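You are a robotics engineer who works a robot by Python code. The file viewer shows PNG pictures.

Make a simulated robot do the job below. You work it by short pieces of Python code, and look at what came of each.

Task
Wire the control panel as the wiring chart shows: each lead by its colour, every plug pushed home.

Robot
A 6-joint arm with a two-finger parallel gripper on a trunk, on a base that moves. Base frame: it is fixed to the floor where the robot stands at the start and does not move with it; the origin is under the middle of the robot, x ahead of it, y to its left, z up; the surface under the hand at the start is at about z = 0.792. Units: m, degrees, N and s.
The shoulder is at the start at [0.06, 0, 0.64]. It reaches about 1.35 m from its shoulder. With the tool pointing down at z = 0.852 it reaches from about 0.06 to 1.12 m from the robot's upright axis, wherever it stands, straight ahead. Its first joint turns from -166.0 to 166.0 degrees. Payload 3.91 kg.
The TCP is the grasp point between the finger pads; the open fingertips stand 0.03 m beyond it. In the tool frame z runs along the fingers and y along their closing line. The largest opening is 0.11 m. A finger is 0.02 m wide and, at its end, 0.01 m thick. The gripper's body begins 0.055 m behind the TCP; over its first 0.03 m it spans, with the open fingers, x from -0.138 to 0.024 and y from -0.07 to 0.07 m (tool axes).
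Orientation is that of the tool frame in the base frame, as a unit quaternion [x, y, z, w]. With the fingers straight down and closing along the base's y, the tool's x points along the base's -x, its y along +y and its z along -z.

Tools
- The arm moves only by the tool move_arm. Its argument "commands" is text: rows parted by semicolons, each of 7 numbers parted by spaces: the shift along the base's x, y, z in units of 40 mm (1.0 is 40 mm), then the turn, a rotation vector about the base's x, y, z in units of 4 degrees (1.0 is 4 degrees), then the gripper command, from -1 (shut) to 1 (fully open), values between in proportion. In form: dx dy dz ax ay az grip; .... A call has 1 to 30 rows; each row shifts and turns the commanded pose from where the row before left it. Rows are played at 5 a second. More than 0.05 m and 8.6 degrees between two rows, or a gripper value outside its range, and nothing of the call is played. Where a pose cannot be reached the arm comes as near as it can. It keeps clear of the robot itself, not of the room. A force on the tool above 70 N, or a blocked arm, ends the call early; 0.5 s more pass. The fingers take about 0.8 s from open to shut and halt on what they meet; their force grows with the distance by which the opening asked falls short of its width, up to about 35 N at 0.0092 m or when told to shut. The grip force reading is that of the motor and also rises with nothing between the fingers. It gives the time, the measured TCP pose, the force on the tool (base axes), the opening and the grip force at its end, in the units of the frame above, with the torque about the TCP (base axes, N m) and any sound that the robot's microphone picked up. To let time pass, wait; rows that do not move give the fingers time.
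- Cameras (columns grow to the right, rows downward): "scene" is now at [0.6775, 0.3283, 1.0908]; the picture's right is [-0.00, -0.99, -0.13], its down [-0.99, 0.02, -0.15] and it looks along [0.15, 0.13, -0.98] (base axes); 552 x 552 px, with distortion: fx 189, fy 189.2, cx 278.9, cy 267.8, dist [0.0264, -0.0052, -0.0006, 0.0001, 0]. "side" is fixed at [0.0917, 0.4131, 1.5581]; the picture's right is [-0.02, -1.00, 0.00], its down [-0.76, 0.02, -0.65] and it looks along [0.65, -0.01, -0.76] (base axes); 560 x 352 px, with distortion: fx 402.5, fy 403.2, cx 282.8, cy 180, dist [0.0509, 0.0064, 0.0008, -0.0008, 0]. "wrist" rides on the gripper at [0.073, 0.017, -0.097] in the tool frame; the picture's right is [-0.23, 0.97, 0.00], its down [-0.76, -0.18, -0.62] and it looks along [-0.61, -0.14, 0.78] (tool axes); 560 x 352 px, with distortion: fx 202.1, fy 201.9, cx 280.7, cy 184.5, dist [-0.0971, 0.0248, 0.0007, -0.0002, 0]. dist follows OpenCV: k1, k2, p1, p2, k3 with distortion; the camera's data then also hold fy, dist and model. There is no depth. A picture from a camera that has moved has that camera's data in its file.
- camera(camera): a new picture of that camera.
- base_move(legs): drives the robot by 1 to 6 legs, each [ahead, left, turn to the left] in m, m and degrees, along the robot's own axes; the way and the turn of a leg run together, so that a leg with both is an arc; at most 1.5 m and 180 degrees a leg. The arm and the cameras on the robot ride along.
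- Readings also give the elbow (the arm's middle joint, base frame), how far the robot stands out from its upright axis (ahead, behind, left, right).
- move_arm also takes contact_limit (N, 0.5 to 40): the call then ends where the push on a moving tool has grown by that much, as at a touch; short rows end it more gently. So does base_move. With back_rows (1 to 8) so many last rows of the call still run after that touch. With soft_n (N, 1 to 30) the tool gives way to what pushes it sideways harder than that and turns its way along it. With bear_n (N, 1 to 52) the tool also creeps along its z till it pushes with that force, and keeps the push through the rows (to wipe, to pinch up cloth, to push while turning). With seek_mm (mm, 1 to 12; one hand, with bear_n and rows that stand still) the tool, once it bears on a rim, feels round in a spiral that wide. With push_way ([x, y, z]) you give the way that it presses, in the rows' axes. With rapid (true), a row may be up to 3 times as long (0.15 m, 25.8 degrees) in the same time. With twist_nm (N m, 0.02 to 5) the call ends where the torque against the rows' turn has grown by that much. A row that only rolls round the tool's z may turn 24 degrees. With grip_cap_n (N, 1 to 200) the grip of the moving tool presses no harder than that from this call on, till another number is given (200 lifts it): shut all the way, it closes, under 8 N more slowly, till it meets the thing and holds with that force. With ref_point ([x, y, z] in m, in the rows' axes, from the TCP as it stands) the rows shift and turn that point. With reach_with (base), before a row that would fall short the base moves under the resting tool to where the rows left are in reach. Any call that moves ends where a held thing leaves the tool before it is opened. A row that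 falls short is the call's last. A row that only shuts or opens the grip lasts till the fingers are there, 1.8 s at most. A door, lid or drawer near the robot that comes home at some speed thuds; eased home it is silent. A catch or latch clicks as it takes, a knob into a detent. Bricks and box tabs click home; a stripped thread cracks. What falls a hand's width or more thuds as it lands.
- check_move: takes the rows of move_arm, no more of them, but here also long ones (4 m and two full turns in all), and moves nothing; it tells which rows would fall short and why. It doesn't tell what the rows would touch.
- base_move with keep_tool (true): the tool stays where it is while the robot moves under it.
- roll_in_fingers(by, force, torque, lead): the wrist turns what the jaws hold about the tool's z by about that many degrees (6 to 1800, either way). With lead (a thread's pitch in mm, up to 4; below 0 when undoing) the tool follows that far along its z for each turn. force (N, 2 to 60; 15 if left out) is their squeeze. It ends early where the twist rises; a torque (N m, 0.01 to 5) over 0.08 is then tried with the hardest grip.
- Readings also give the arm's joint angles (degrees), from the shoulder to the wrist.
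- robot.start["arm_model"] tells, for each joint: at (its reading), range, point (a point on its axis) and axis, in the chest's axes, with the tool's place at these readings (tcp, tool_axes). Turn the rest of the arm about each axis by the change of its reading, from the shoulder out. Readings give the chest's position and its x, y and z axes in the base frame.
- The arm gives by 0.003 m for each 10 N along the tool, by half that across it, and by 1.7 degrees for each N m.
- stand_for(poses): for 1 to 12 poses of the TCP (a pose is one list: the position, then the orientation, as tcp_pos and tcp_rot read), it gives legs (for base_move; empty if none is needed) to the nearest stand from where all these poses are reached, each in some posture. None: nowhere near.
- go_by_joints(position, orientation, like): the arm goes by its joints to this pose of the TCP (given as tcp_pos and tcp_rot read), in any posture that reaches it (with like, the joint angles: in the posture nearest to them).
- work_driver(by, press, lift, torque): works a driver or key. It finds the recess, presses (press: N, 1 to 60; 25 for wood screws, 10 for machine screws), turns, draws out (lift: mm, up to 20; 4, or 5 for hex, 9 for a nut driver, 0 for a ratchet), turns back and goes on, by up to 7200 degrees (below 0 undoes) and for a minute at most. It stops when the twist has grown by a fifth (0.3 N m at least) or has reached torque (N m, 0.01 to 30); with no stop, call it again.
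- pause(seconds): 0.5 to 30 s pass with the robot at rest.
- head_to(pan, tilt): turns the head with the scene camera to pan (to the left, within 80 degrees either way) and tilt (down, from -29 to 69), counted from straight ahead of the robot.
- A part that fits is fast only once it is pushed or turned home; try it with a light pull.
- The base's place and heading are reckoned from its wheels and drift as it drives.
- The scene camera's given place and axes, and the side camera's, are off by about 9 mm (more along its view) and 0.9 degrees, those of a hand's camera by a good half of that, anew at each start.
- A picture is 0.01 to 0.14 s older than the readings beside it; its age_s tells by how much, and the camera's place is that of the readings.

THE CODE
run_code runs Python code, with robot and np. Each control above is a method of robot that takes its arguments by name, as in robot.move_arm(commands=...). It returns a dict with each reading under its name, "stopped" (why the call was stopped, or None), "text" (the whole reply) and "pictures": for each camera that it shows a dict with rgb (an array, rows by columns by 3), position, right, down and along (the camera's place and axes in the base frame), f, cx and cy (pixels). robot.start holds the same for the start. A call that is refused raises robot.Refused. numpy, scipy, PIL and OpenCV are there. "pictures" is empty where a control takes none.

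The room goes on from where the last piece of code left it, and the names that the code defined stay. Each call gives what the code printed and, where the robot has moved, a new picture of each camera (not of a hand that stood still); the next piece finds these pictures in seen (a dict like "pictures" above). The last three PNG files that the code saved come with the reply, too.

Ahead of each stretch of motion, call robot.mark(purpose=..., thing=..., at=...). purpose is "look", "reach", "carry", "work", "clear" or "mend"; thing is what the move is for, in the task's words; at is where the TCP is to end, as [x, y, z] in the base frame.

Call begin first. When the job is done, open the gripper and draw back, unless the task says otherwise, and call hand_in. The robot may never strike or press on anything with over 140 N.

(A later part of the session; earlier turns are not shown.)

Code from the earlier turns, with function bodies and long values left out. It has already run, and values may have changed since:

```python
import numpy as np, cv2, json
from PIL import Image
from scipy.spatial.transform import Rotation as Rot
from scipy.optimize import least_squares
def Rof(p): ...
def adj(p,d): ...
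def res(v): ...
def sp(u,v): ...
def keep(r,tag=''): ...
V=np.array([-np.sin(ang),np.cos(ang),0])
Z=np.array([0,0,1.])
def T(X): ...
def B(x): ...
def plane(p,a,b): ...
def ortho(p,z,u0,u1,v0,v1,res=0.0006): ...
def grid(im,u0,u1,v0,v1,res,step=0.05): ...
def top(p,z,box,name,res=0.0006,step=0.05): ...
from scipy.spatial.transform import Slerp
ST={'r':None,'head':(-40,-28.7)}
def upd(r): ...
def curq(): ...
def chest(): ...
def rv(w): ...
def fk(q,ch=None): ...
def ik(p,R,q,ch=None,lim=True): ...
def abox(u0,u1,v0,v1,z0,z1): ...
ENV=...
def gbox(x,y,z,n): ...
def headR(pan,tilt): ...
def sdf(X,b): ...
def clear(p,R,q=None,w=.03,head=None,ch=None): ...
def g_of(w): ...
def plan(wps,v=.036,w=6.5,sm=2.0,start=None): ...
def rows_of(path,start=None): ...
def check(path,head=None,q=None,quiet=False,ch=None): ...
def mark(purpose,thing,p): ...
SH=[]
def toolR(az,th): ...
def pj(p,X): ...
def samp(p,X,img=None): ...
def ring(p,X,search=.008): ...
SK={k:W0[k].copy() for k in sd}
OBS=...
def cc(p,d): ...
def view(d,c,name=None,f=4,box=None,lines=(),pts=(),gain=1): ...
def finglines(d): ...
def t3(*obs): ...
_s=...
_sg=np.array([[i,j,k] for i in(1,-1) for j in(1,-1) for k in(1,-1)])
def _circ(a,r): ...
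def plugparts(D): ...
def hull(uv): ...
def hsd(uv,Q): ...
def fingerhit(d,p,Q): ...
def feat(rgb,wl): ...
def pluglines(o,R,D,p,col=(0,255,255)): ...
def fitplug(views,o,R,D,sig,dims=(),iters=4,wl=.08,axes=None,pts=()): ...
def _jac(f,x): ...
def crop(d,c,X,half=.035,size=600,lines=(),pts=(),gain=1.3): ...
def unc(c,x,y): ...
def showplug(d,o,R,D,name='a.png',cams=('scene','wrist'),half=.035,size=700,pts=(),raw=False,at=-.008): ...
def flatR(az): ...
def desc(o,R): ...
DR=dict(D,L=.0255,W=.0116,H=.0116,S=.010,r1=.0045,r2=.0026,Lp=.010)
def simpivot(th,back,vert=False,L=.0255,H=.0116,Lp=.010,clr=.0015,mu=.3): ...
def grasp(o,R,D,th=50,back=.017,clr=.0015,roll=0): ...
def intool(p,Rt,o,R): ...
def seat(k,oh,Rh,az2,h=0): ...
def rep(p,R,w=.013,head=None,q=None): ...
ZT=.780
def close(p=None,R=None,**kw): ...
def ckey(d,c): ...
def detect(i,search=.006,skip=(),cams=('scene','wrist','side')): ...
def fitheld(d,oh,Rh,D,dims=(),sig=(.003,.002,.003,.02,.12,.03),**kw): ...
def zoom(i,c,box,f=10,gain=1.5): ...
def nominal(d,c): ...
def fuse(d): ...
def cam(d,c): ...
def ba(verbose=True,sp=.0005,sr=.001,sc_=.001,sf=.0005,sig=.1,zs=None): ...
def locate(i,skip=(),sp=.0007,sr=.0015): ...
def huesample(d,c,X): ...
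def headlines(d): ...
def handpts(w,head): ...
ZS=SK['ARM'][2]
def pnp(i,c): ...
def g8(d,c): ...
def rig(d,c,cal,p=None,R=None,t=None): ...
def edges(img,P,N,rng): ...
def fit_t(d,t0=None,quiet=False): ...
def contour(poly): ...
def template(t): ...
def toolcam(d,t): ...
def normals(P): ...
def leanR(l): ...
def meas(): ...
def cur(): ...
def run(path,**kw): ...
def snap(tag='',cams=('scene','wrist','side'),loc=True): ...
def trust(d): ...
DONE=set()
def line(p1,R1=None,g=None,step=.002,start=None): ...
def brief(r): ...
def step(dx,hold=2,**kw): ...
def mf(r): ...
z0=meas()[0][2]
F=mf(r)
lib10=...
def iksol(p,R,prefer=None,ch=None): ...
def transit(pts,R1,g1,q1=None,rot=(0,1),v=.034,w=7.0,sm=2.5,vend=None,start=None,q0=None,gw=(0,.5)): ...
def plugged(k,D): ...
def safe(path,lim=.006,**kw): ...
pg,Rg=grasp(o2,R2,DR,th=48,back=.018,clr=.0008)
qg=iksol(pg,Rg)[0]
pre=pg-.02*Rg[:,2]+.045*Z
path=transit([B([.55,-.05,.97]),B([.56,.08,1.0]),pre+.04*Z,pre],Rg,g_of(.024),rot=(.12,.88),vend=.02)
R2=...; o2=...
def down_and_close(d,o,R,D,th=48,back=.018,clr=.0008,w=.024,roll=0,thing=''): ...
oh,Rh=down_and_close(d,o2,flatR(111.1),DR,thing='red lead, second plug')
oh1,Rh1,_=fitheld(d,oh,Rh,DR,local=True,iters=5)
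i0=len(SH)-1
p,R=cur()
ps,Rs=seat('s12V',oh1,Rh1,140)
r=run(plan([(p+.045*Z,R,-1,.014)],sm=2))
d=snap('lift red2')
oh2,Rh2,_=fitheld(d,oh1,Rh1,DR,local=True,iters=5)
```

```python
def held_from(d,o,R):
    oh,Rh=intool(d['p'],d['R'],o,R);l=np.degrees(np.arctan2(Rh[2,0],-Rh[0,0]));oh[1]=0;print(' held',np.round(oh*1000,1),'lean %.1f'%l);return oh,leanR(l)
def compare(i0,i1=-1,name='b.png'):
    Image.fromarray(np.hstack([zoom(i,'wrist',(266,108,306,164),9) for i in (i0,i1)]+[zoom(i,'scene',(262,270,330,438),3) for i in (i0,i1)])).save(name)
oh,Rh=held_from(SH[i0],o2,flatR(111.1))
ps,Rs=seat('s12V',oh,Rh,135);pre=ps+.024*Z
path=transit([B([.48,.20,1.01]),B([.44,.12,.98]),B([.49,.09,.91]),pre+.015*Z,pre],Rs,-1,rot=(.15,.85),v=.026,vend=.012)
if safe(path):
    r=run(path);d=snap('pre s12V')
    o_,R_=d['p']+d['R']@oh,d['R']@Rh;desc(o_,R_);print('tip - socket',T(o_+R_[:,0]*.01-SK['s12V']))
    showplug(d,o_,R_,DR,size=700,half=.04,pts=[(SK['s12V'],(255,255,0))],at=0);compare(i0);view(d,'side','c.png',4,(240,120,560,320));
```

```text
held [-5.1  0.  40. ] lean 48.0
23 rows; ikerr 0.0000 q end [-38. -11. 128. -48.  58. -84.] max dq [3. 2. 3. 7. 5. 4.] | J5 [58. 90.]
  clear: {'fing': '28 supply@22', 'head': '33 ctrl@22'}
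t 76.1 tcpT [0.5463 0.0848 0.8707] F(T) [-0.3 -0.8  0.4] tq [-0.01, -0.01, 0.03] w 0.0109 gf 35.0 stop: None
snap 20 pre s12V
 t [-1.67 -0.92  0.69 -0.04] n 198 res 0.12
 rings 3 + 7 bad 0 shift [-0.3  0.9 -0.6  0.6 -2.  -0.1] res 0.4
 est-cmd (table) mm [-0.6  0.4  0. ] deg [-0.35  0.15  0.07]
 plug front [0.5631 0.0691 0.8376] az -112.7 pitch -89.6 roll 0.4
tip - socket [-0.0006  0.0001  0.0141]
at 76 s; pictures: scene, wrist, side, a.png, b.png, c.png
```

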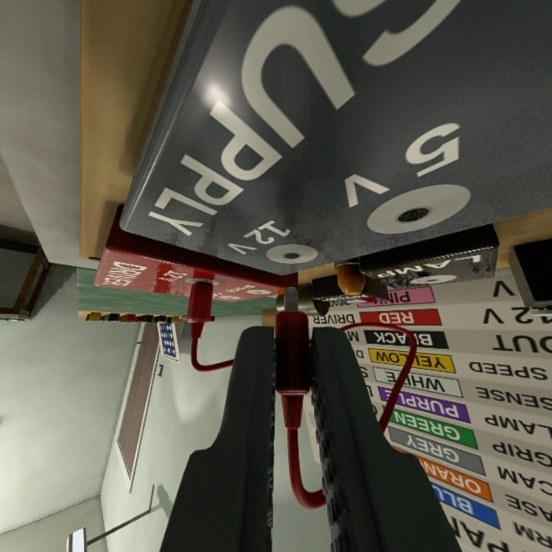

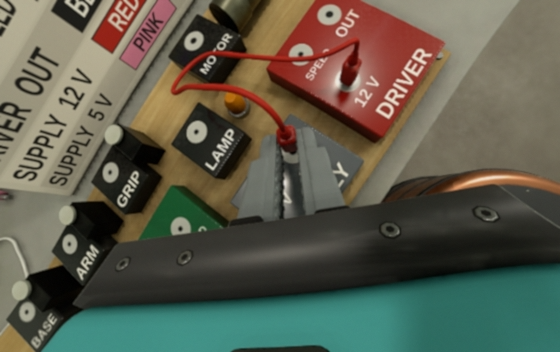

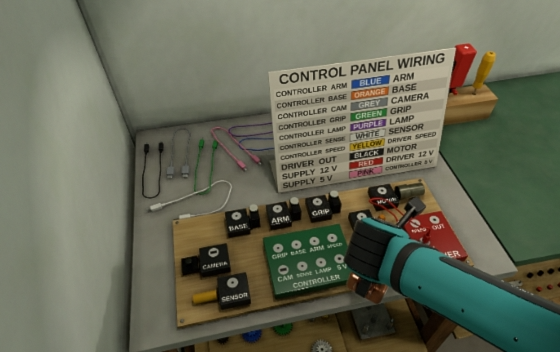

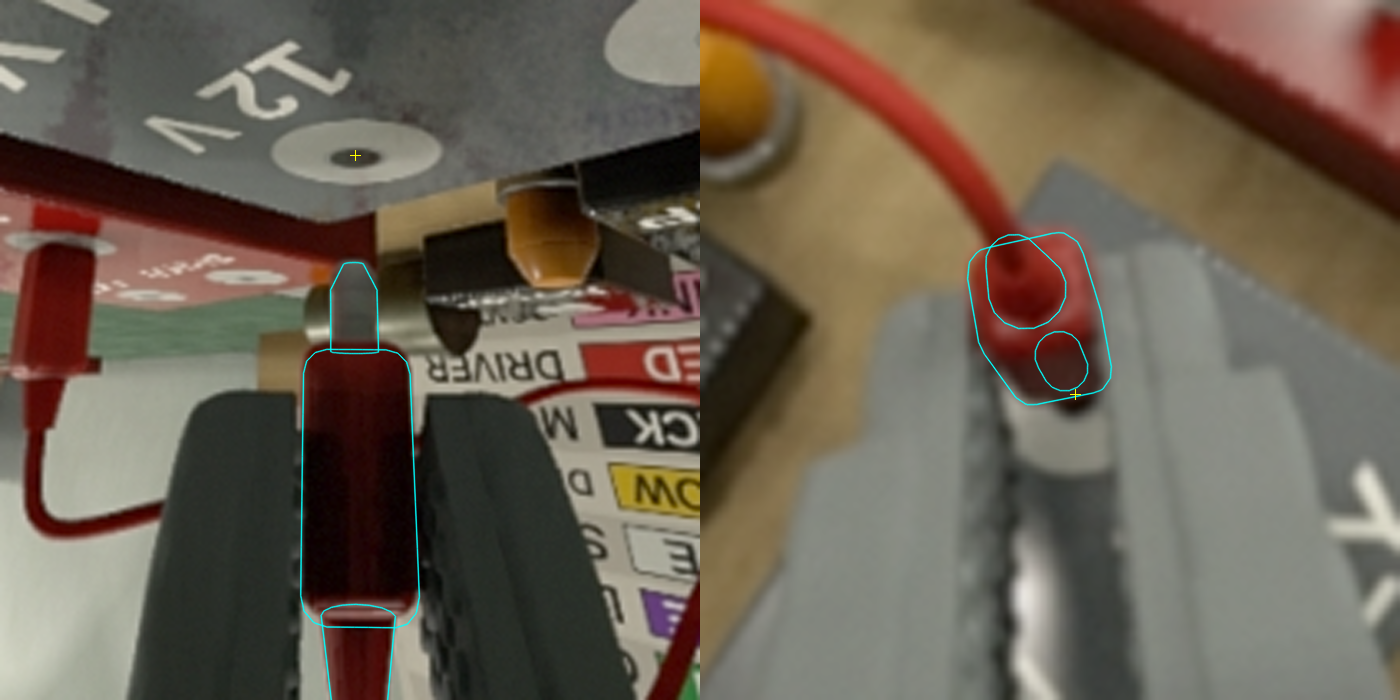

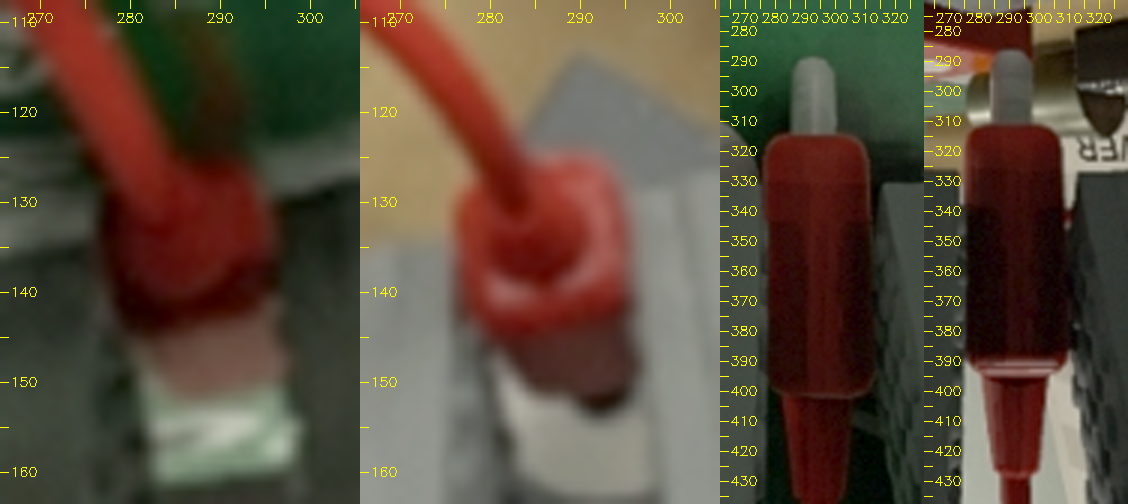

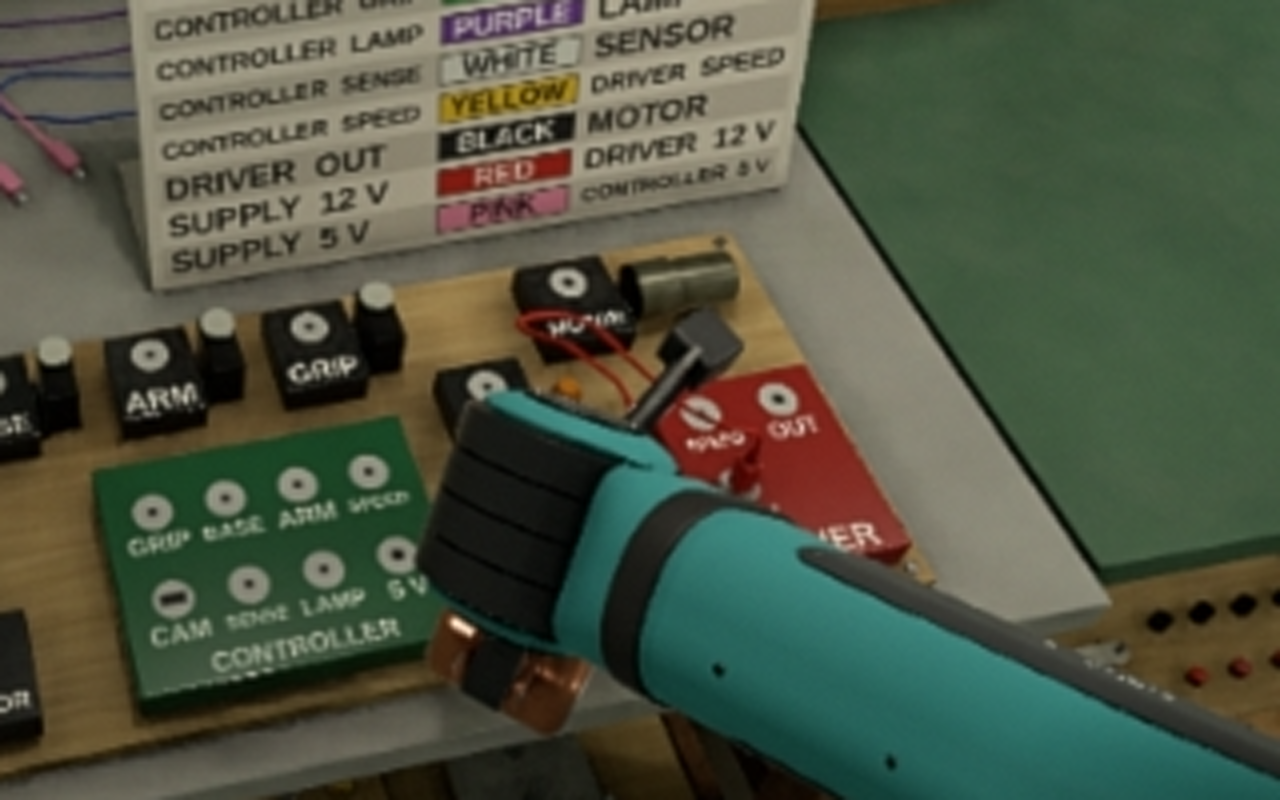

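```python
lib11=r'''
def plugparts(D):
    L,W,H=D['L'],D['W'],D['H'];r=D.get('r',.002)
    body=((np.array([L,W,H])/2-r+r*_s)[None]*_sg[:,None]).reshape(-1,3)-[L/2,0,0]
    cone=np.r_[_circ(-L,D['r1']),_circ(-L-D['S'],D['r2'])]
    if 'pw' in D: pin=gbox((0,D['Lp']),(-D['pw']/2,D['pw']/2),(-D['ph']/2,D['ph']/2),(2,2,2))
    else:
        rp=D['rp'];pin=np.concatenate([_circ(0,rp)]+[_circ(D['Lp']-rp+rp*np.sin(a),rp*np.cos(a)) for a in (0,.5,1.,1.45)])
    return body,cone,pin
def edgefit(views,o,R,D,sig,dims=(),rngs=(3,2,1.5,1.5),usepin=True,quiet=False,axes=None):
    A=R.copy() if axes is None else axes;sig=np.r_[sig,[.001]*len(dims)];x=np.zeros(6+len(dims))
    def pose(x):
        D2=dict(D);D2.update({k:float(D[k]+x[6+i]) for i,k in enumerate(dims)});return o+A@x[:3],rv(A@x[3:6])@R,D2
    for rng in rngs:
        o1,R1,D1=pose(x);pp=plugparts(D1);dat=[]
        for d,c in views:
            p=cam(d,c);img=np.sqrt(p['rgb'].astype('f4')+4)*16;pr=[pj(p,o1+P@R1.T) for P in pp];h,w=img.shape[:2]
            if min(a.min() for a in pr)<-500:continue
            for j in range(3 if usepin else 2):
                ix=hull(pr[j]);H=pr[j][ix];E=np.roll(H,-1,0)-H;l=np.linalg.norm(E,axis=1);cs=np.r_[0,np.cumsum(l)];s_=np.arange(.3,cs[-1],1.5);k=np.searchsorted(cs,s_)-1;f=(s_-cs[k])/l[k]
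                ia,ib=ix[k],ix[(k+1)%len(ix)];P=H[k]+E[k]*f[:,None];N=np.c_[E[k,1],-E[k,0]]/l[k,None]
                if ((H.mean(0)-P)*N).sum(1).mean()>0:N=-N
                Xl=pp[j][ia]*(1-f[:,None])+pp[j][ib]*f[:,None];ok=(P>3).all(1)&(P<[w-4,h-4]).all(1)
                for j2 in range(3):
                    if j2!=j:ok&=hsd(pr[j2],P)>1.2
                if j==1:ok&=Xl[:,0]>-D1['L']-D1['S']+.001
                if j==0:ok&=hsd(pj(p,o1+np.r_[_circ(-D1['L']-D1['S'],.003),_circ(-D1['L']-D1['S']-.006,.004)]@R1.T),P)>0
                dist=np.linalg.norm(o1+Xl@R1.T-p['position'],axis=1)
                if c!='side':
                    for m in (0,2):ok&=~(fingerhit(d,p,P+m*N)<dist+(.002 if m==0 else .004))
                if ok.sum()<2:continue
                s2,g=edges(img,P[ok],N[ok],rng);k2=g>5
                if k2.sum()<2:continue
                # ends of the plug count more than its long sides
                ax=pj(p,o1+np.array([[0,0,0],[-.02,0,0]])@R1.T);ax=ax[0]-ax[1];ax/=np.linalg.norm(ax)+1e-9;wt=(.45+.55*np.abs(N[ok]@ax))*np.minimum(1,g/15)*(1 if j==0 else .6)
                dat.append((p,j,ia[ok][k2],ib[ok][k2],f[ok][k2],(P[ok]+N[ok]*s2[:,None])[k2],N[ok][k2],wt[k2],c))
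        def res(x):
            o2,R2,D2=pose(x);pp=plugparts(D2);r=[x/sig*1.0]
            for p,j,ia,ib,f,E,N,wt,c in dat:r.append(((pj(p,o2+(pp[j][ia]*(1-f[:,None])+pp[j][ib]*f[:,None])@R2.T)-E)*N).sum(1)*wt/.4)
            return np.concatenate(r)
        n0=len(x)
        def loss(z):
            rho=np.vstack([np.log1p(z),1/(1+z),-1/(1+z)**2]);rho[0,:n0]=z[:n0];rho[1,:n0]=1;rho[2,:n0]=0;return rho
        so=least_squares(res,x,x_scale=np.minimum(sig,np.r_[[.001]*3,[.05]*3,[.001]*len(dims)]),max_nfev=20,jac=lambda x:_jac(res,x),loss=loss);x=so.x
    if not quiet:
        sd_=np.sqrt(np.diag(np.linalg.inv(so.jac.T@so.jac)));n={}
        for t_ in dat:n[t_[-1]]=n.get(t_[-1],0)+len(t_[4])
        print(' edge fit: moved mm',np.round(x[:3]*1000,1),'deg',np.round(np.degrees(x[3:6]),1),'+-',np.round(sd_[:3]*1000,1),np.round(np.degrees(sd_[3:6]),1),n,'res %.2f'%(np.median(np.abs(so.fun[n0:]))*.4),{k:round(pose(x)[2][k]*1000,2) for k in dims})
    return pose(x)
def edgeheld(d,oh,Rh,D,sig=(.0015,.0007,.0015,.015,.06,.015),**kw):
    o,R,D2=edgefit([(d,'scene'),(d,'wrist')],d['p']+d['R']@oh,d['R']@Rh,D,list(sig),**kw);oh,Rh=intool(d['p'],d['R'],o,R)
    print(' in hand',np.round(oh*1000,1),'lean %.1f side %.1f roll %.1f'%(np.degrees(np.arctan2(Rh[2,0],-Rh[0,0])),np.degrees(Rh[1,0]),np.degrees(Rh[1,2])),'tip',np.round((oh+Rh[:,0]*D['Lp'])*1000,1));return oh,Rh
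'''
open('lib11.py','w').write(lib11);exec(lib11)
al=('L','W','H','r1','r2','r','rp','Lp')
for i,oo,RR_ in ((4,B([.8286,.3053,.7858]),flatR(-93.2)),(5,B([.8283,.306,.7858]),flatR(-93.2)),(17,o2,flatR(111.1)),(16,SK['d12V'],np.c_[-Z,np.cross(-V,-Z),-V])):
    a,b_,c_=edgefit([(SH[i],'scene'),(SH[i],'wrist')],oo,RR_,DR,[.001,.001,.001,.02,.01,.03],dims=al)
for i in (7,9,11,12):edgeheld(SH[i],np.array([-.0058,0,.038]),leanR(34),DR)
for i in (18,19,20):oh1,Rh1=edgeheld(SH[i],oh,Rh,DR)
d=SH[20];o_,R_=d['p']+d['R']@oh1,d['R']@Rh1;print('tip - socket',T(o_+R_[:,0]*.01-SK['s12V']))
showplug(d,o_,R_,DR,size=700,half=.03,pts=[(SK['s12V'],(255,255,0))],at=-.005)
```

```text
edge fit: moved mm [-0.3  0.2 -0.1] deg [0.4 0.2 0.5] +- [0.1 0.1 0.2] [0.8 0.5 0.2] {'scene': 184, 'wrist': 42} res 0.09 {'L': 25.29, 'W': 11.42, 'H': 11.2, 'r1': 3.87, 'r2': 2.65, 'r': 2.46, 'rp': 1.79, 'Lp': 9.5}
 edge fit: moved mm [-0.3  0.3  0.1] deg [1.4 0.2 0.6] +- [0.1 0.1 0.2] [0.9 0.5 0.2] {'scene': 201, 'wrist': 42} res 0.08 {'L': 25.38, 'W': 11.48, 'H': 11.44, 'r1': 3.98, 'r2': 2.67, 'r': 2.61, 'rp': 1.7, 'Lp': 9.69}
 edge fit: moved mm [ 0.6 -0.1 -0.3] deg [ 0.1  0.1 -0.4] +- [0.2 0.1 0.3] [1.  0.6 0.4] {'scene': 93, 'wrist': 49} res 0.11 {'L': 25.59, 'W': 12.29, 'H': 12.11, 'r1': 3.99, 'r2': 2.78, 'r': 2.7, 'rp': 2.51, 'Lp': 9.73}
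 edge fit: moved mm [-0.3  0.2 -1.4] deg [-0.6  0.1 -0.4] +- [0.4 0.1 0.4] [1.  0.6 0.3] {'scene': 99, 'wrist': 38} res 0.08 {'L': 25.52, 'W': 11.42, 'H': 11.29, 'r1': 3.65, 'r2': 2.33, 'r': 2.65, 'rp': 3.65, 'Lp': 9.4}
 edge fit: moved mm [0.9 0.1 0.7] deg [-0.4 -1.2  0.1] +- [0.1 0.1 0.3] [0.7 0.8 0.2] {'scene': 117, 'wrist': 26} res 0.15 {}
 in hand [-6.9  0.1 37.9] lean 32.8 side 0.1 roll 0.4 tip [-15.3   0.2  43.3]
 edge fit: moved mm [ 0.7  0.1 -0.7] deg [ 0.5  2.9 -0.5] +- [0.1 0.1 0.2] [0.7 0.8 0.2] {'scene': 121, 'wrist': 25} res 0.11 {}
 in hand [-6.   0.1 39. ] lean 36.9 side -0.5 roll -0.5 tip [-14.  -0.  45.]
 edge fit: moved mm [ 0.7 -0.1 -0.1] deg [ 0.4  0.8 -0.3] +- [0.1 0.1 0.3] [0.7 1.1 0.2] {'scene': 134, 'wrist': 22} res 0.13 {}
 in hand [-6.3 -0.1 38.4] lean 34.8 side -0.3 roll -0.4 tip [-14.5  -0.1  44.1]
 edge fit: moved mm [ 0.4 -0.1 -0.2] deg [ 0.6 -1.   0. ] +- [0.1 0.1 0.4] [0.7 1.1 0.2] {'scene': 160, 'wrist': 27} res 0.16 {}
 in hand [-6.  -0.1 38.4] lean 33.0 side 0.0 roll -0.6 tip [-14.4  -0.1  43.9]
 edge fit: moved mm [ 0.7 -0.   0.1] deg [ 0.1  3.2 -0.5] +- [0.1 0.1 0.2] [0.8 1.1 0.2] {'scene': 144, 'wrist': 14} res 0.17 {}
 in hand [-5.7 -0.  40.5] lean 51.2 side -0.5 roll -0.1 tip [-11.9  -0.1  48.3]
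 edge fit: moved mm [ 0.8 -0.1 -0.4] deg [ 0.6  1.5 -0.1] +- [0.1 0.1 0.1] [0.7 0.6 0.2] {'scene': 168, 'wrist': 16} res 0.18 {}
 in hand [-5.3 -0.1 40.9] lean 49.5 side -0.1 roll -0.6 tip [-11.8  -0.1  48.5]
 edge fit: moved mm [ 0.8  0.  -0.3] deg [ 0.4  0.1 -0.1] +- [0.  0.1 0.2] [0.7 0.8 0.2] {'scene': 141, 'wrist': 17} res 0.08 {}
 in hand [-5.4  0.  40.8] lean 48.1 side -0.1 roll -0.4 tip [-12.    0.   48.3]
tip - socket [-0.0004 -0.0001  0.0133]
at 76 s; pictures: a.png
```

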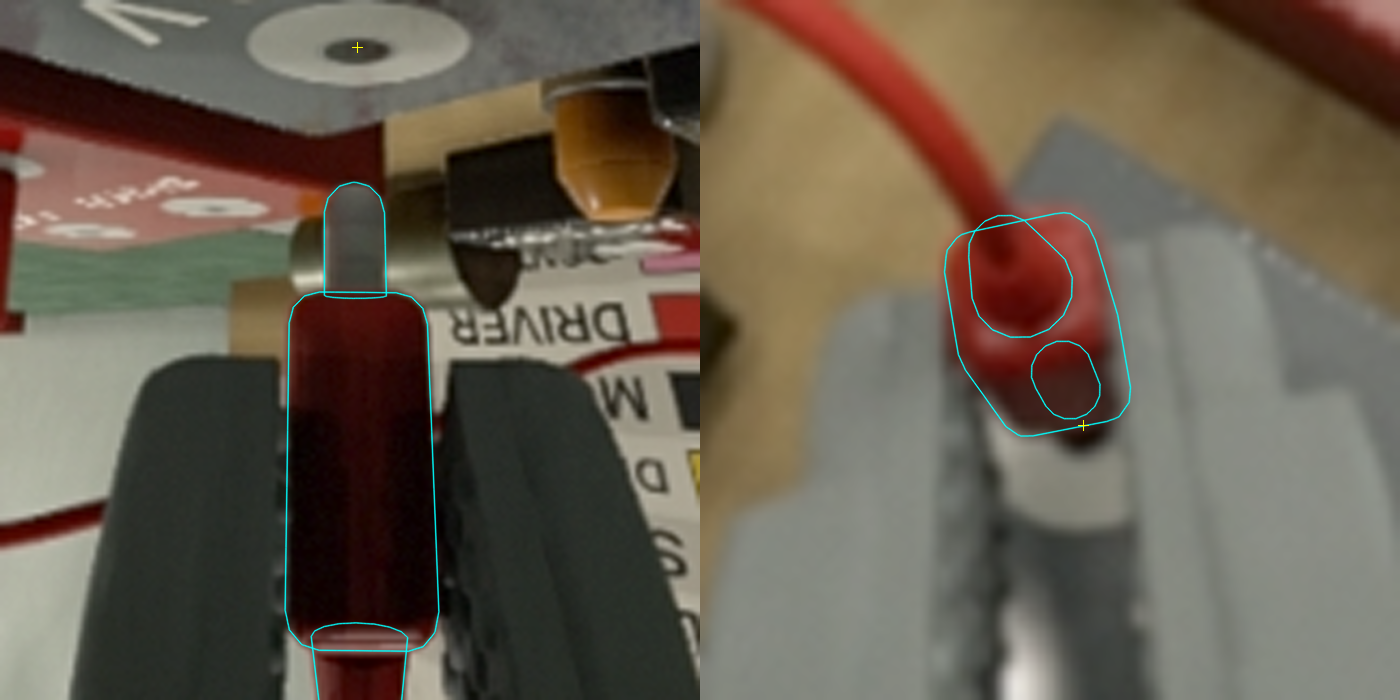

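```python
lib12=r'''
def heard(r): return [l for l in r['text'].split('\n') if l.startswith('heard')]
def aim(k,d,oh,Rh,az=None):
    """pose that stands the plug upright in socket k, turned as it is now (or to az)"""
    R_=d['R']@Rh;c=T(R_[:,2]);az=np.degrees(np.arctan2(c[1],c[0])) if az is None else az
    return seat(k,oh,Rh,az)
def enter(k,d,oh,Rh,D,thing,az=None,depth=.0035):
    trust(d);ps,Rs=aim(k,d,oh,Rh,az);print('shift',np.round(T(ps-cur()[0])*1000,1));mark('work',thing,ps);ST['seat']=(k,oh,D,ps)
    a=line(ps+(D['Lp']+.003)*Z,Rs,step=.006);path=a+line(ps+(D['Lp']-depth)*Z,step=.0022,start=a[-1][:2]);r=run(path+[path[-1]]*3);return report(r)
def report(r):
    k,oh,D,ps=ST['seat'];F=mf(r);h=(meas()[0]+meas()[1]@oh-SK[k])[2];print('   F',np.round(F,1),'front h %.1f'%(h*1000),heard(r));return F,h,bool(heard(r))
def push(F,h,dz=None):
    p,R=cur();lat=np.clip(F[:2]/5000,-.001,.001);k,oh,D,ps=ST['seat'];p1=np.r_[(p+B(np.r_[lat,0]))[:2],ps[2]-.0045 if dz is None else p[2]-dz]
    path=line(p1,step=.0025);return report(run(path+[path[-1]]*3))
def tug(F,pull=3.0):
    p,R=cur();z0=meas()[0][2];p1=p+B(np.r_[np.clip(F[:2]/6000,-.001,.001),(F[2]+pull)/3200]);path=line(p1,step=.003);r=run(path+[path[-1]]*3);F=mf(r);rose=meas()[0][2]-z0
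    print('   pull',np.round(F,1),'rose %.1f'%(rose*1000),heard(r));return F
def letgo(k,D,F,thing,w=.024,back=.03,up=.025):
    p,R=cur();p=p+B([0,0,F[2]/3200]);pb=p-back*R[:,2]+up*Z;mark('clear',thing,pb)
    r=run([(p,R,-1),(p,R,g_of(w))]);r=run(plan([(pb,R,g_of(w),.018)],sm=1.5));plugged(k,D)
    d=snap('left '+k);c=R[:,2]*[-1,-1,0];c/=np.linalg.norm(c)
    showplug(d,SK[k],np.c_[-Z,np.cross(c,-Z),c],D,cams=('scene','wrist'),size=450,half=.035,raw=True,at=-.012);return d
def plug_in(k,d,oh,Rh,D,thing,az=None,**kw):
    F,h,snapd=enter(k,d,oh,Rh,D,thing,az)
    if F[2]>7.5 or np.linalg.norm(F[:2])>7:print('not in the mouth?');return False
    F,h,sn=push(F,h);snapd|=sn
    for i in range(3):
        if snapd and F[2]>9 or F[2]>22 or np.linalg.norm(F[:2])>9:break
        F,h,sn=push(F,h,.002);snapd|=sn
    if not snapd:print('no snap');ST['F']=F;return False
    F=tug(F);ST['F']=F
    if F[2]>-1.2:F=tug(F);ST['F']=F
    if F[2]>-1.2:print('no hold felt');return False
    letgo(k,D,F,thing,**kw);return True
'''
open('lib12.py','w').write(lib12);exec(lib12)
DR.update(Lp=.0097,rp=.00275,r1=.0039,r2=.0026)
ok=plug_in('s12V',SH[20],np.array([-.0054,0,.0408]),leanR(48.1),DR,'red plug in SUPPLY 12 V');print(ok)
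```

```text
shift [  0.4  -0.2 -23.2]
t 77.7 tcpT [0.5481 0.0854 0.8547] F(T) [-0.9  0.2  3.7] tq [-0.03, -0.03, -0.01] w 0.0109 gf 35.3 stop: None
    mean force: [-0.47, 0.43, 2.92]
   F [-0.4  0.5  2.9] front h 7.2 []
t 79.4 tcpT [0.5473 0.0852 0.8474] F(T) [ 0.3  0.5 11. ] tq [-0.14, -0.18, 0.03] w 0.0109 gf 35.1 stop: None
    mean force: [0.47, -0.16, 10.96]
    heard: snap
   F [ 0.4 -0.2 11. ] front h 0.2 ['heard: snap']
t 80.5 tcpT [0.5475 0.0851 0.8475] F(T) [ 2.4 -1.1  1. ] tq [-0.08, -0.13, 0.03] w 0.0109 gf 35.1 stop: None
    mean force: [2.24, -0.69, 1.17]
   pull [ 2.1 -1.1  1.2] rose 0.1 []
t 81.4 tcpT [0.5477 0.0849 0.8477] F(T) [-1.2  2.  -3.4] tq [0.06, 0.09, 0.02] w 0.0109 gf 35.1 stop: None
    mean force: [-0.85, 1.17, -2.68]
   pull [-0.6  1.3 -2.7] rose 0.2 []
t 82.3 tcpT [0.5483 0.0859 0.8487] F(T) [-0.3 -0.5 -1.1] tq [-0.01, 0.01, -0.02] w 0.0239 gf 0.0 stop: None
t 83.6 tcpT [0.5332 0.0976 0.8959] F(T) [-0.  -0.2 -0.3] tq [-0.01, 0.01, 0.0] w 0.0239 gf 0.0 stop: None
snap 21 left s12V
 t [-1.55 -0.7   0.76 -0.11] n 198 res 0.55
 rings 3 + 8 bad 0 shift [-0.2  1.1 -0.3 -0.1 -1.4 -0.9] res 0.7
 est-cmd (table) mm [-0.3 -0.7  0.6] deg [0.03 0.04 0.04]
True
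at 84 s; pictures: scene, wrist, side, a.png
```

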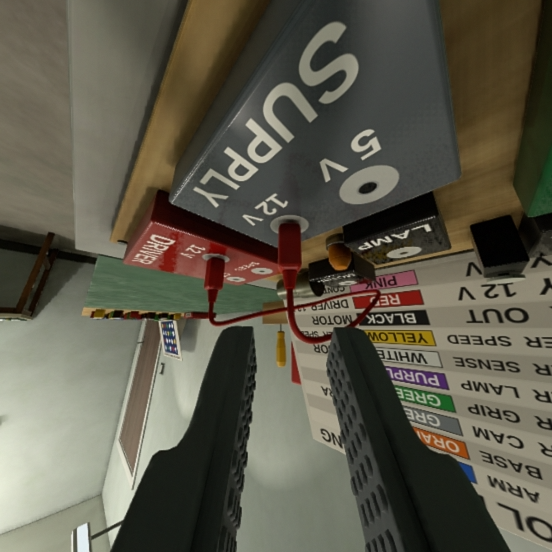

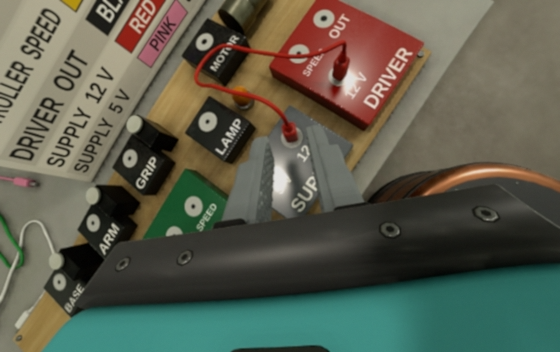

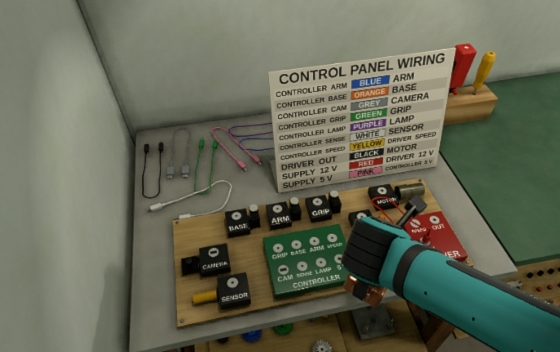

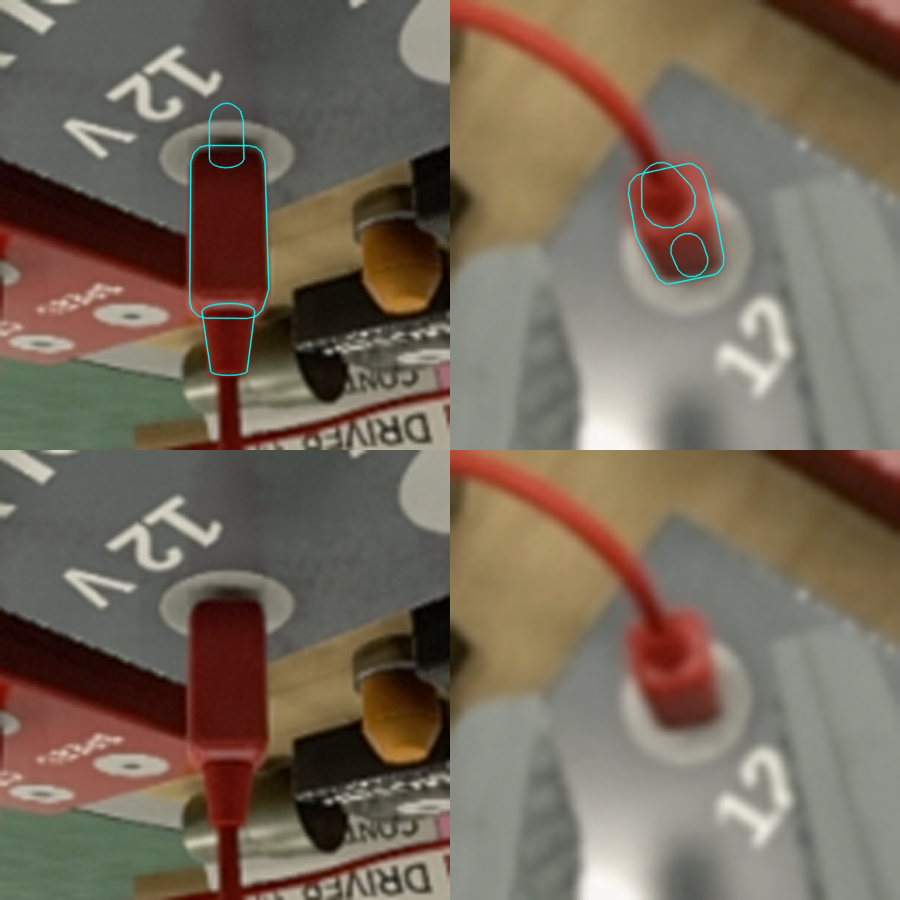

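```python
lib12=lib12.replace('/3200','/2500');exec(lib12)
for i in (13,14,15,16,18,21):
    for key in [k for k in OBS if k[0]==i]:del OBS[key]
ba(True)
ZS=SK['ARM'][2]
bx=(0.85,1.1,-0.2,0.42)
a=[grid(ortho(cam(SH[i],c),ZT+.004,*bx,.0005),*bx,.0005) for i,c in ((3,'wrist'),(3,'scene'),(7,'wrist'))]
Image.fromarray(np.vstack(a)).save('a.png')
bx=(0.70,1.1,0.1,0.64)
top(cam(SH[8],'wrist'),ZT+.004,bx,'b.png',.0005);top(cam(SH[7],'scene'),ZT+.004,bx,'c.png',.0005);
```

```text
scene [-4.8 -5.3 14.4 -6.8 -2.6 -6.  -0.8 -0.3 -0. ] +- [0.1 0.2 0.3 0.6 0.6 0.7]
scene0_25 [-4.3 -5.1 15.  -5.8 -1.9 -5.7 -0.8 -0.3 -0. ] +- [0.1 0.2 0.3 1.  0.8 0.9]
side [-3.8  2.5 -3.6 -0.5 -1.8 -8.8  0.1 -0.1 -0. ] +- [1.3 1.5 1.1 1.7 1.5 0.7]
wrist [-4.4  5.5 10.3 -0.8 -9.6  0.6 -1.9 -2.   0.4] +- [0.1 0.2 0.3 0.8 0.7 0.6]
finger [0.0008 0.0096 0.0297] zs 0.8137201868943073 0.0003045743805092932 cost 92.36630407140493
0 wrist 19 rms 0.04 max 0.13 [ 1.   0.3  0.3  0.5 -0.5  1.1]
0 side 20 rms 0.04 max 0.11 [ 1.   0.3  0.3  0.5 -0.5  1.1]
3 scene 15 rms 0.30 max 1.59 [-0.3 -0.7  0.1 -1.6  0.5  0.9]
3 wrist 4 rms 0.09 max 0.16 [-0.3 -0.7  0.1 -1.6  0.5  0.9]
7 scene 13 rms 0.05 max 0.17 [-0.4  0.2 -0.2  0.3 -0.2 -0.7]
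7 wrist 11 rms 0.06 max 0.18 [-0.4  0.2 -0.2  0.3 -0.2 -0.7]
8 scene 3 rms 0.06 max 0.08 [-0.2 -0.2  0.2 -0.3  0.6 -0.3]
8 wrist 5 rms 0.07 max 0.15 [-0.2 -0.2  0.2 -0.3  0.6 -0.3]
11 scene 11 rms 0.05 max 0.13 [ 0.1 -0.4 -0.2  0.6  0.2 -0.5]
11 wrist 12 rms 0.08 max 0.21 [ 0.1 -0.4 -0.2  0.6  0.2 -0.5]
12 scene 2 rms 0.13 max 0.21 [-0.2 -0.2 -0.4 -0.1  0.3 -0.9]
12 wrist 5 rms 0.05 max 0.09 [-0.2 -0.2 -0.4 -0.1  0.3 -0.9]
17 scene 11 rms 0.07 max 0.13 [ 0.1  0.1  0.4  0.8 -0.4 -0.1]
17 wrist 9 rms 0.13 max 0.38 [ 0.1  0.1  0.4  0.8 -0.4 -0.1]
19 scene 6 rms 0.08 max 0.17 [ 0.2  0.1  0.3 -1.5 -0.7  0.2]
19 wrist 8 rms 0.04 max 0.09 [ 0.2  0.1  0.3 -1.5 -0.7  0.2]
20 scene 3 rms 0.06 max 0.10 [-0.1  0.6 -0.6  0.4 -0.3  0.2]
20 wrist 7 rms 0.03 max 0.06 [-0.1  0.6 -0.6  0.4 -0.3  0.2]
at 84 s; pictures: a.png, b.png, c.png
```

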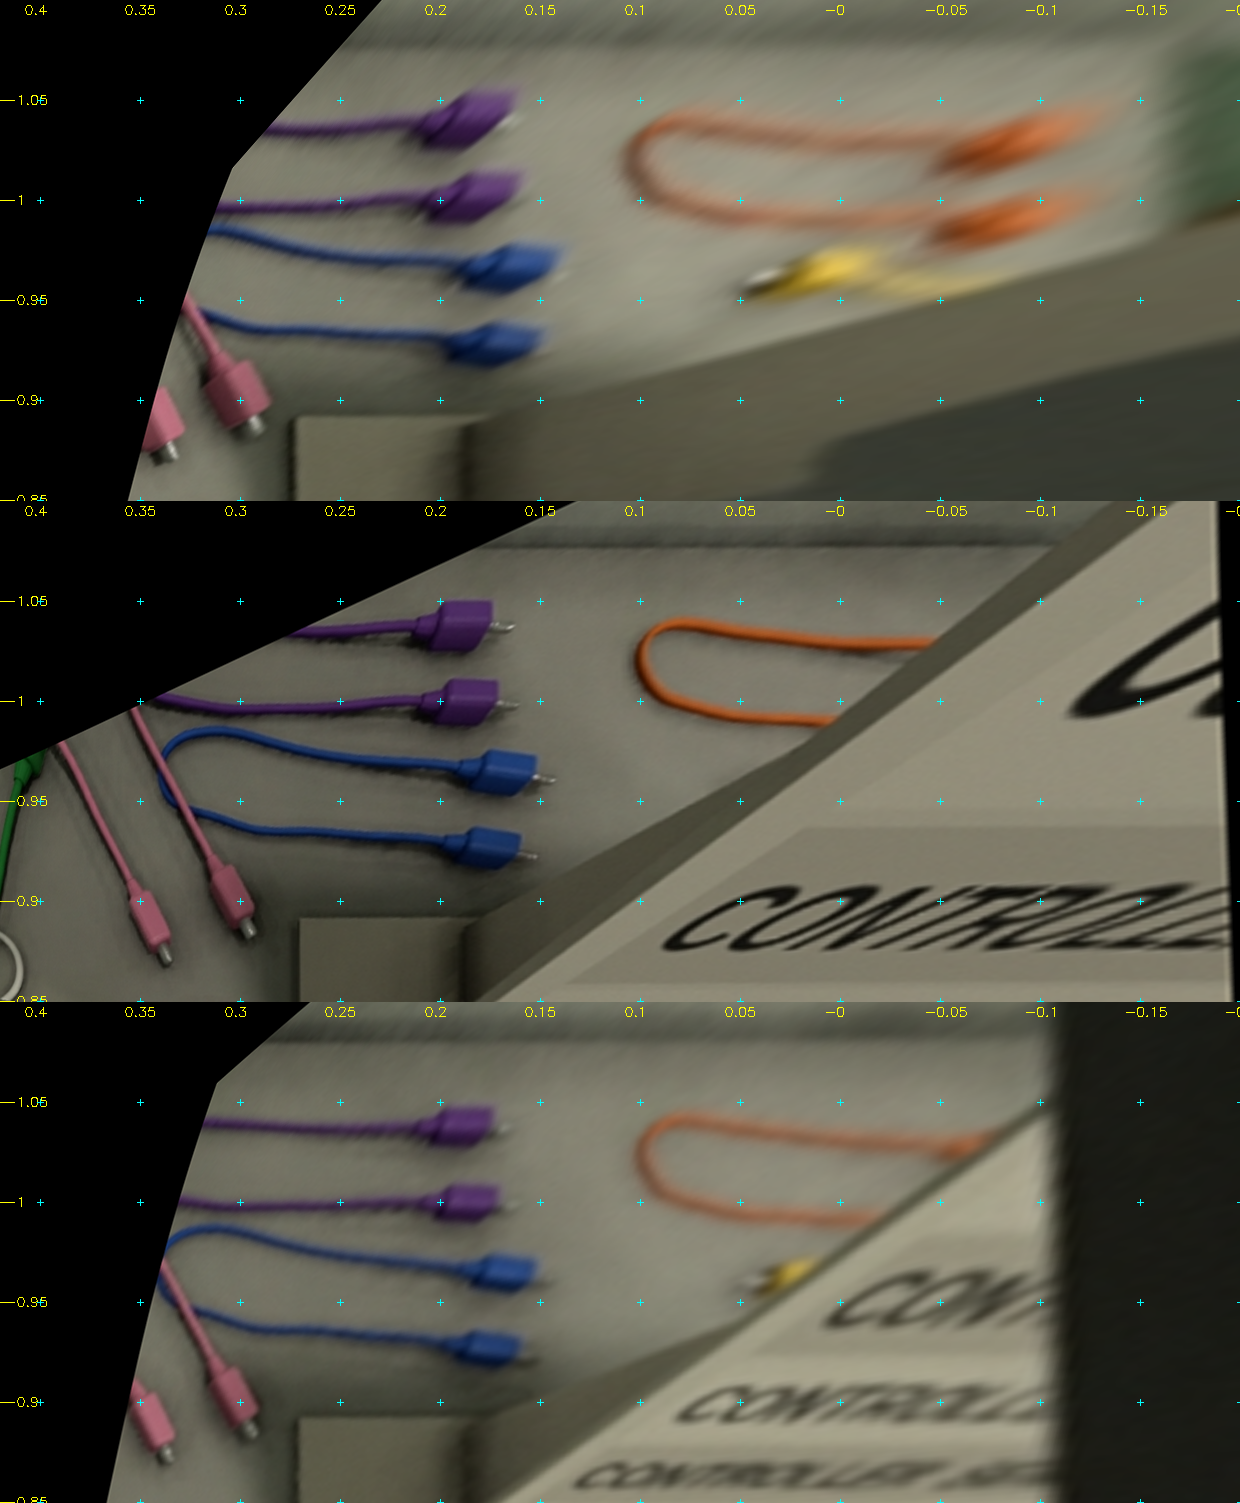

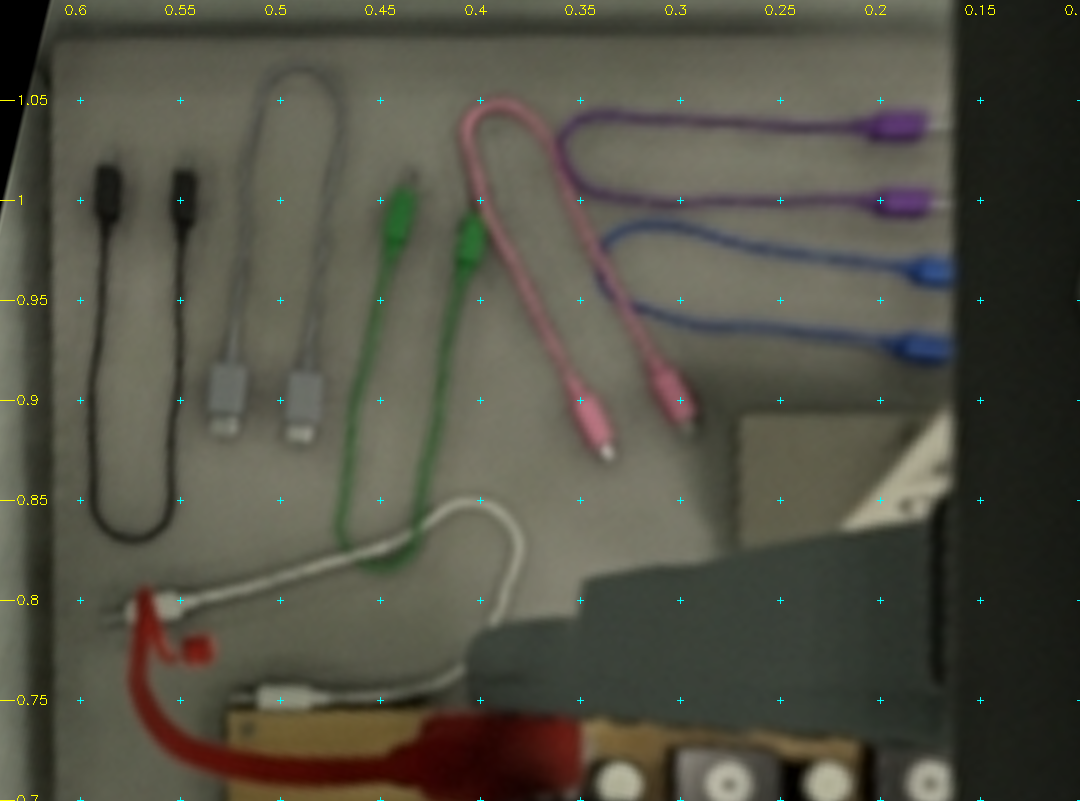

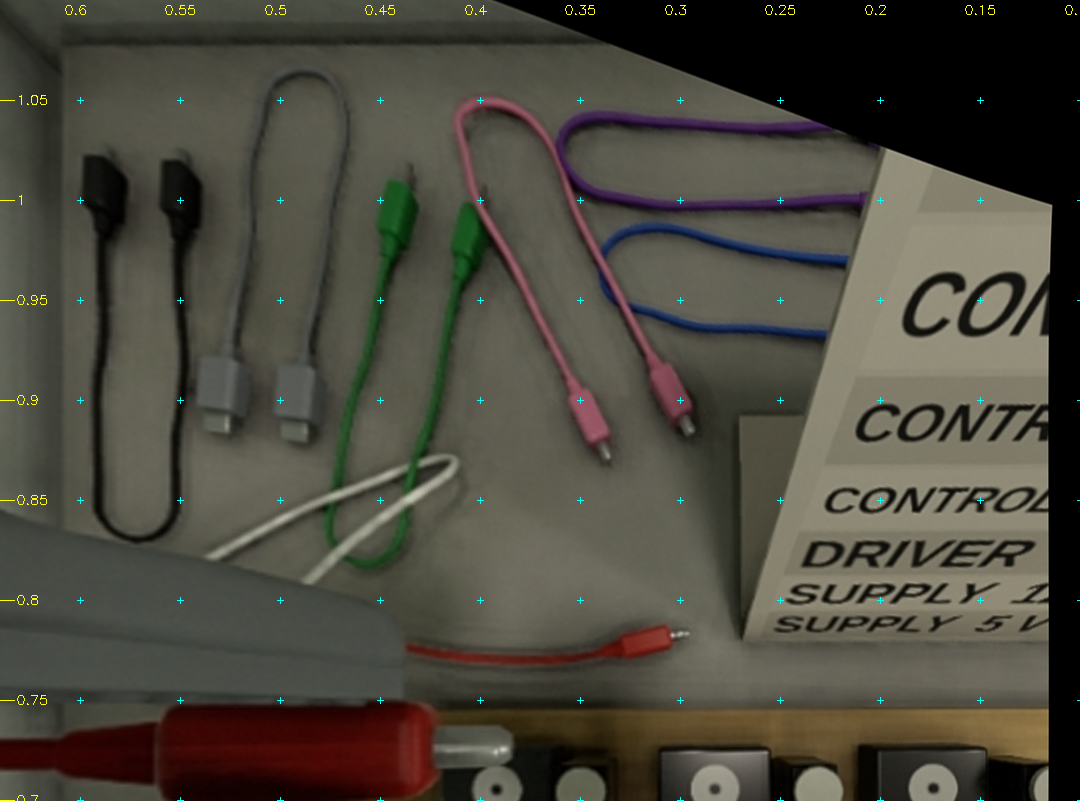

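```python
ohN,RhN=np.array([-.0054,0,.0408]),leanR(48)
def pbox(k):c=T(SK[k]);return abox(c[0]-.008,c[0]+.008,c[1]-.008,c[1]+.008,ZS,ZS+.04)
azs=np.arange(-180,180,10)
BLK={}
for k in SK:
    if k in DONE:continue
    row=[]
    for az in azs:
        ps,Rs=seat(k,ohN,RhN,az);so=iksol(ps,Rs)
        so=[q for q in so if abs(q[5])<156 and q[4]>10]
        if not so:row.append(None);continue
        cl=clear(ps,Rs,so[0],.024,(0,29.8));m=min(v_[0] for kk,v_ in cl.items() if kk!='fing')
        if m<.004 or cl['fing'][0]<0:row.append(None);continue
        hp=handpts(.024,(0,29.8));blk=set()
        for k2 in SK:
            if k2==k or k2 in DONE:continue
            if min(sdf(T(ps+P@Rs.T),pbox(k2)).min()-r_ for P,r_ in hp.values())<.004:blk.add(k2)
        row.append(blk)
    BLK[k]=row
    print(k,'FREE:',[int(a) for a,b_ in zip(azs,row) if b_ is not None and not b_],'| else:',{int(a):','.join(sorted(b_)) for a,b_ in zip(azs,row) if b_ and len(b_)<=2})
```

```text
cGRIP FREE: [] | else: {-180: 'cSENSE', -170: 'cBASE,cCAM', -160: 'cBASE,cCAM', -80: 'cBASE,cSPEED', -70: 'cBASE,cSPEED', 50: 'BASE', 60: 'BASE,CAMERA', 70: 'CAMERA', 80: 'CAMERA', 90: 'CAMERA', 100: 'CAMERA,SENSOR', 110: 'SENSOR', 120: 'SENSOR', 130: 'SENSOR,cCAM', 140: 'SENSOR,cCAM', 150: 'cCAM', 160: 'cCAM', 170: 'cCAM'}
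cBASE FREE: [] | else: {-180: 'cCAM,cLAMP', -170: 'cARM,cSENSE', -160: 'cARM,cSENSE', -100: 'cARM,s5V', -80: 'LAMP,cARM', 80: 'cGRIP', 90: 'cGRIP', 120: 'SENSOR,cGRIP', 140: 'cGRIP,cSENSE', 150: 'cGRIP,cSENSE', 160: 'cGRIP,cSENSE', 170: 'cGRIP,cSENSE'}
cARM FREE: [] | else: {-180: 'c5V,cSENSE', -170: 'cLAMP,cSPEED', -150: 'cLAMP,cSPEED', -140: 'cLAMP,cSPEED', -80: 'LAMP,cSPEED', 80: 'cBASE', 90: 'cBASE', 100: 'cBASE', 120: 'cBASE,cCAM', 150: 'cBASE,cLAMP', 160: 'cBASE,cLAMP', 170: 'cBASE,cLAMP'}
cSPEED FREE: [] | else: {-180: 'cLAMP', -170: 'c5V', -150: 'c5V', -140: 'c5V', 80: 'cARM,cGRIP', 90: 'cARM,cGRIP', 150: 'c5V,cARM', 160: 'c5V,cARM', 170: 'c5V,cARM'}
cCAM FREE: [-180, 130, 140, 150, 160, 170] | else: {-170: 'cSENSE', -160: 'cSENSE', -140: 'cSENSE', -130: 'cSENSE', -120: 'cSENSE', -110: 'c5V,cSENSE', -100: 'c5V,cSENSE', -90: 'c5V,cSENSE', 40: 'BASE,cGRIP', 50: 'CAMERA,cGRIP', 60: 'CAMERA', 70: 'CAMERA,SENSOR', 80: 'CAMERA,SENSOR', 90: 'SENSOR', 100: 'SENSOR', 110: 'SENSOR', 120: 'SENSOR'}
cSENSE FREE: [-180] | else: {-170: 'cLAMP', -160: 'cLAMP', -140: 'cLAMP', -130: 'cLAMP', -120: 'cLAMP', -110: 'cLAMP', -100: 'cLAMP,s5V', -90: 'cLAMP,s5V', -80: 'cLAMP,s5V', -60: 'cLAMP,cSPEED', 60: 'cCAM', 70: 'cCAM,cGRIP', 80: 'SENSOR,cCAM', 90: 'SENSOR,cCAM', 100: 'SENSOR,cCAM', 110: 'SENSOR,cCAM', 120: 'cCAM', 130: 'cCAM', 140: 'cCAM', 150: 'cCAM', 160: 'cCAM', 170: 'cCAM'}
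cLAMP FREE: [-180] | else: {-170: 'c5V', -140: 'c5V', -130: 'c5V', -120: 'c5V', -110: 'c5V,s5V', 60: 'cGRIP,cSENSE', 80: 'cSENSE', 90: 'cSENSE', 100: 'cSENSE', 110: 'cSENSE', 120: 'cSENSE', 130: 'cSENSE', 140: 'cSENSE', 150: 'cSENSE', 160: 'cSENSE', 170: 'cSENSE'}
c5V FREE: [-180, -170, -150, -140, -130, -120] | else: {-50: 'LAMP,cSPEED', 100: 'cCAM,cLAMP', 110: 'cCAM,cLAMP', 120: 'cLAMP', 130: 'cLAMP', 140: 'cLAMP', 150: 'cLAMP', 160: 'cLAMP', 170: 'cLAMP'}
s5V FREE: [-180, -150, 130, 140, 150, 160, 170] | else: {-20: 'MOTOR', -10: 'LAMP', 50: 'cARM,cSPEED', 100: 'cLAMP,cSENSE', 110: 'cLAMP,cSENSE', 120: 'cLAMP'}
dSPEED FREE: [] | else: {-120: 'dOUT', -110: 'dOUT', -100: 'dOUT', -90: 'dOUT', -80: 'dOUT', -70: 'dOUT', 20: 'MOTOR', 30: 'MOTOR', 40: 'MOTOR', 60: 'LAMP', 80: 'LAMP', 90: 'LAMP,s5V', 100: 's5V'}
dOUT FREE: [-170, -160, -150, -140, -130, -120, -110, -100, -90, -80, -70, -60, -50, -40, -30, 160] | else: {140: 'dSPEED', 150: 'dSPEED'}
BASE FREE: [-10, 0, 10, 50, 60, 70, 80, 90, 100, 110] | else: {-180: 'SENSOR', -170: 'cCAM', 120: 'CAMERA', 130: 'CAMERA', 140: 'CAMERA', 150: 'CAMERA', 160: 'CAMERA,SENSOR', 170: 'SENSOR'}
ARM FREE: [40, 50, 60, 70, 110, 120, 140] | else: {80: 'BASE', 90: 'BASE', 100: 'BASE', 130: 'CAMERA', 150: 'cGRIP', 160: 'cCAM,cGRIP'}
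GRIP FREE: [] | else: {-170: 'c5V,cSPEED', -90: 'MOTOR', -80: 'MOTOR', 120: 'cBASE,cGRIP', 130: 'cBASE,cGRIP'}
LAMP FREE: [] | else: {-180: 's5V', -100: 'dOUT,dSPEED', 100: 'cARM,cBASE', 140: 'c5V,cLAMP', 150: 'c5V', 160: 'c5V', 170: 's5V'}
MOTOR FREE: [] | else: {-140: 'dOUT,dSPEED', -130: 'dOUT', 130: 'LAMP', 140: 'LAMP,s5V'}
CAMERA FREE: [-180, -170, -160, -10, 0, 10, 20, 30, 40, 50, 130, 140, 150, 160, 170] | else: {-150: 'SENSOR', -130: 'cCAM', -120: 'cCAM,cGRIP', -100: 'cCAM,cGRIP', -90: 'cGRIP', -20: 'BASE'}
SENSOR FREE: [-180, -170, -160, -150, -130, -120, 10, 20, 40, 50, 60, 70, 110, 120, 130, 140, 150, 160, 170] | else: {-110: 'cCAM', -100: 'cCAM,cSENSE', -90: 'cCAM,cSENSE', -50: 'cBASE,cGRIP', 0: 'BASE', 30: 'CAMERA'}
at 84 s; pictures: none, as the robot has not moved
```

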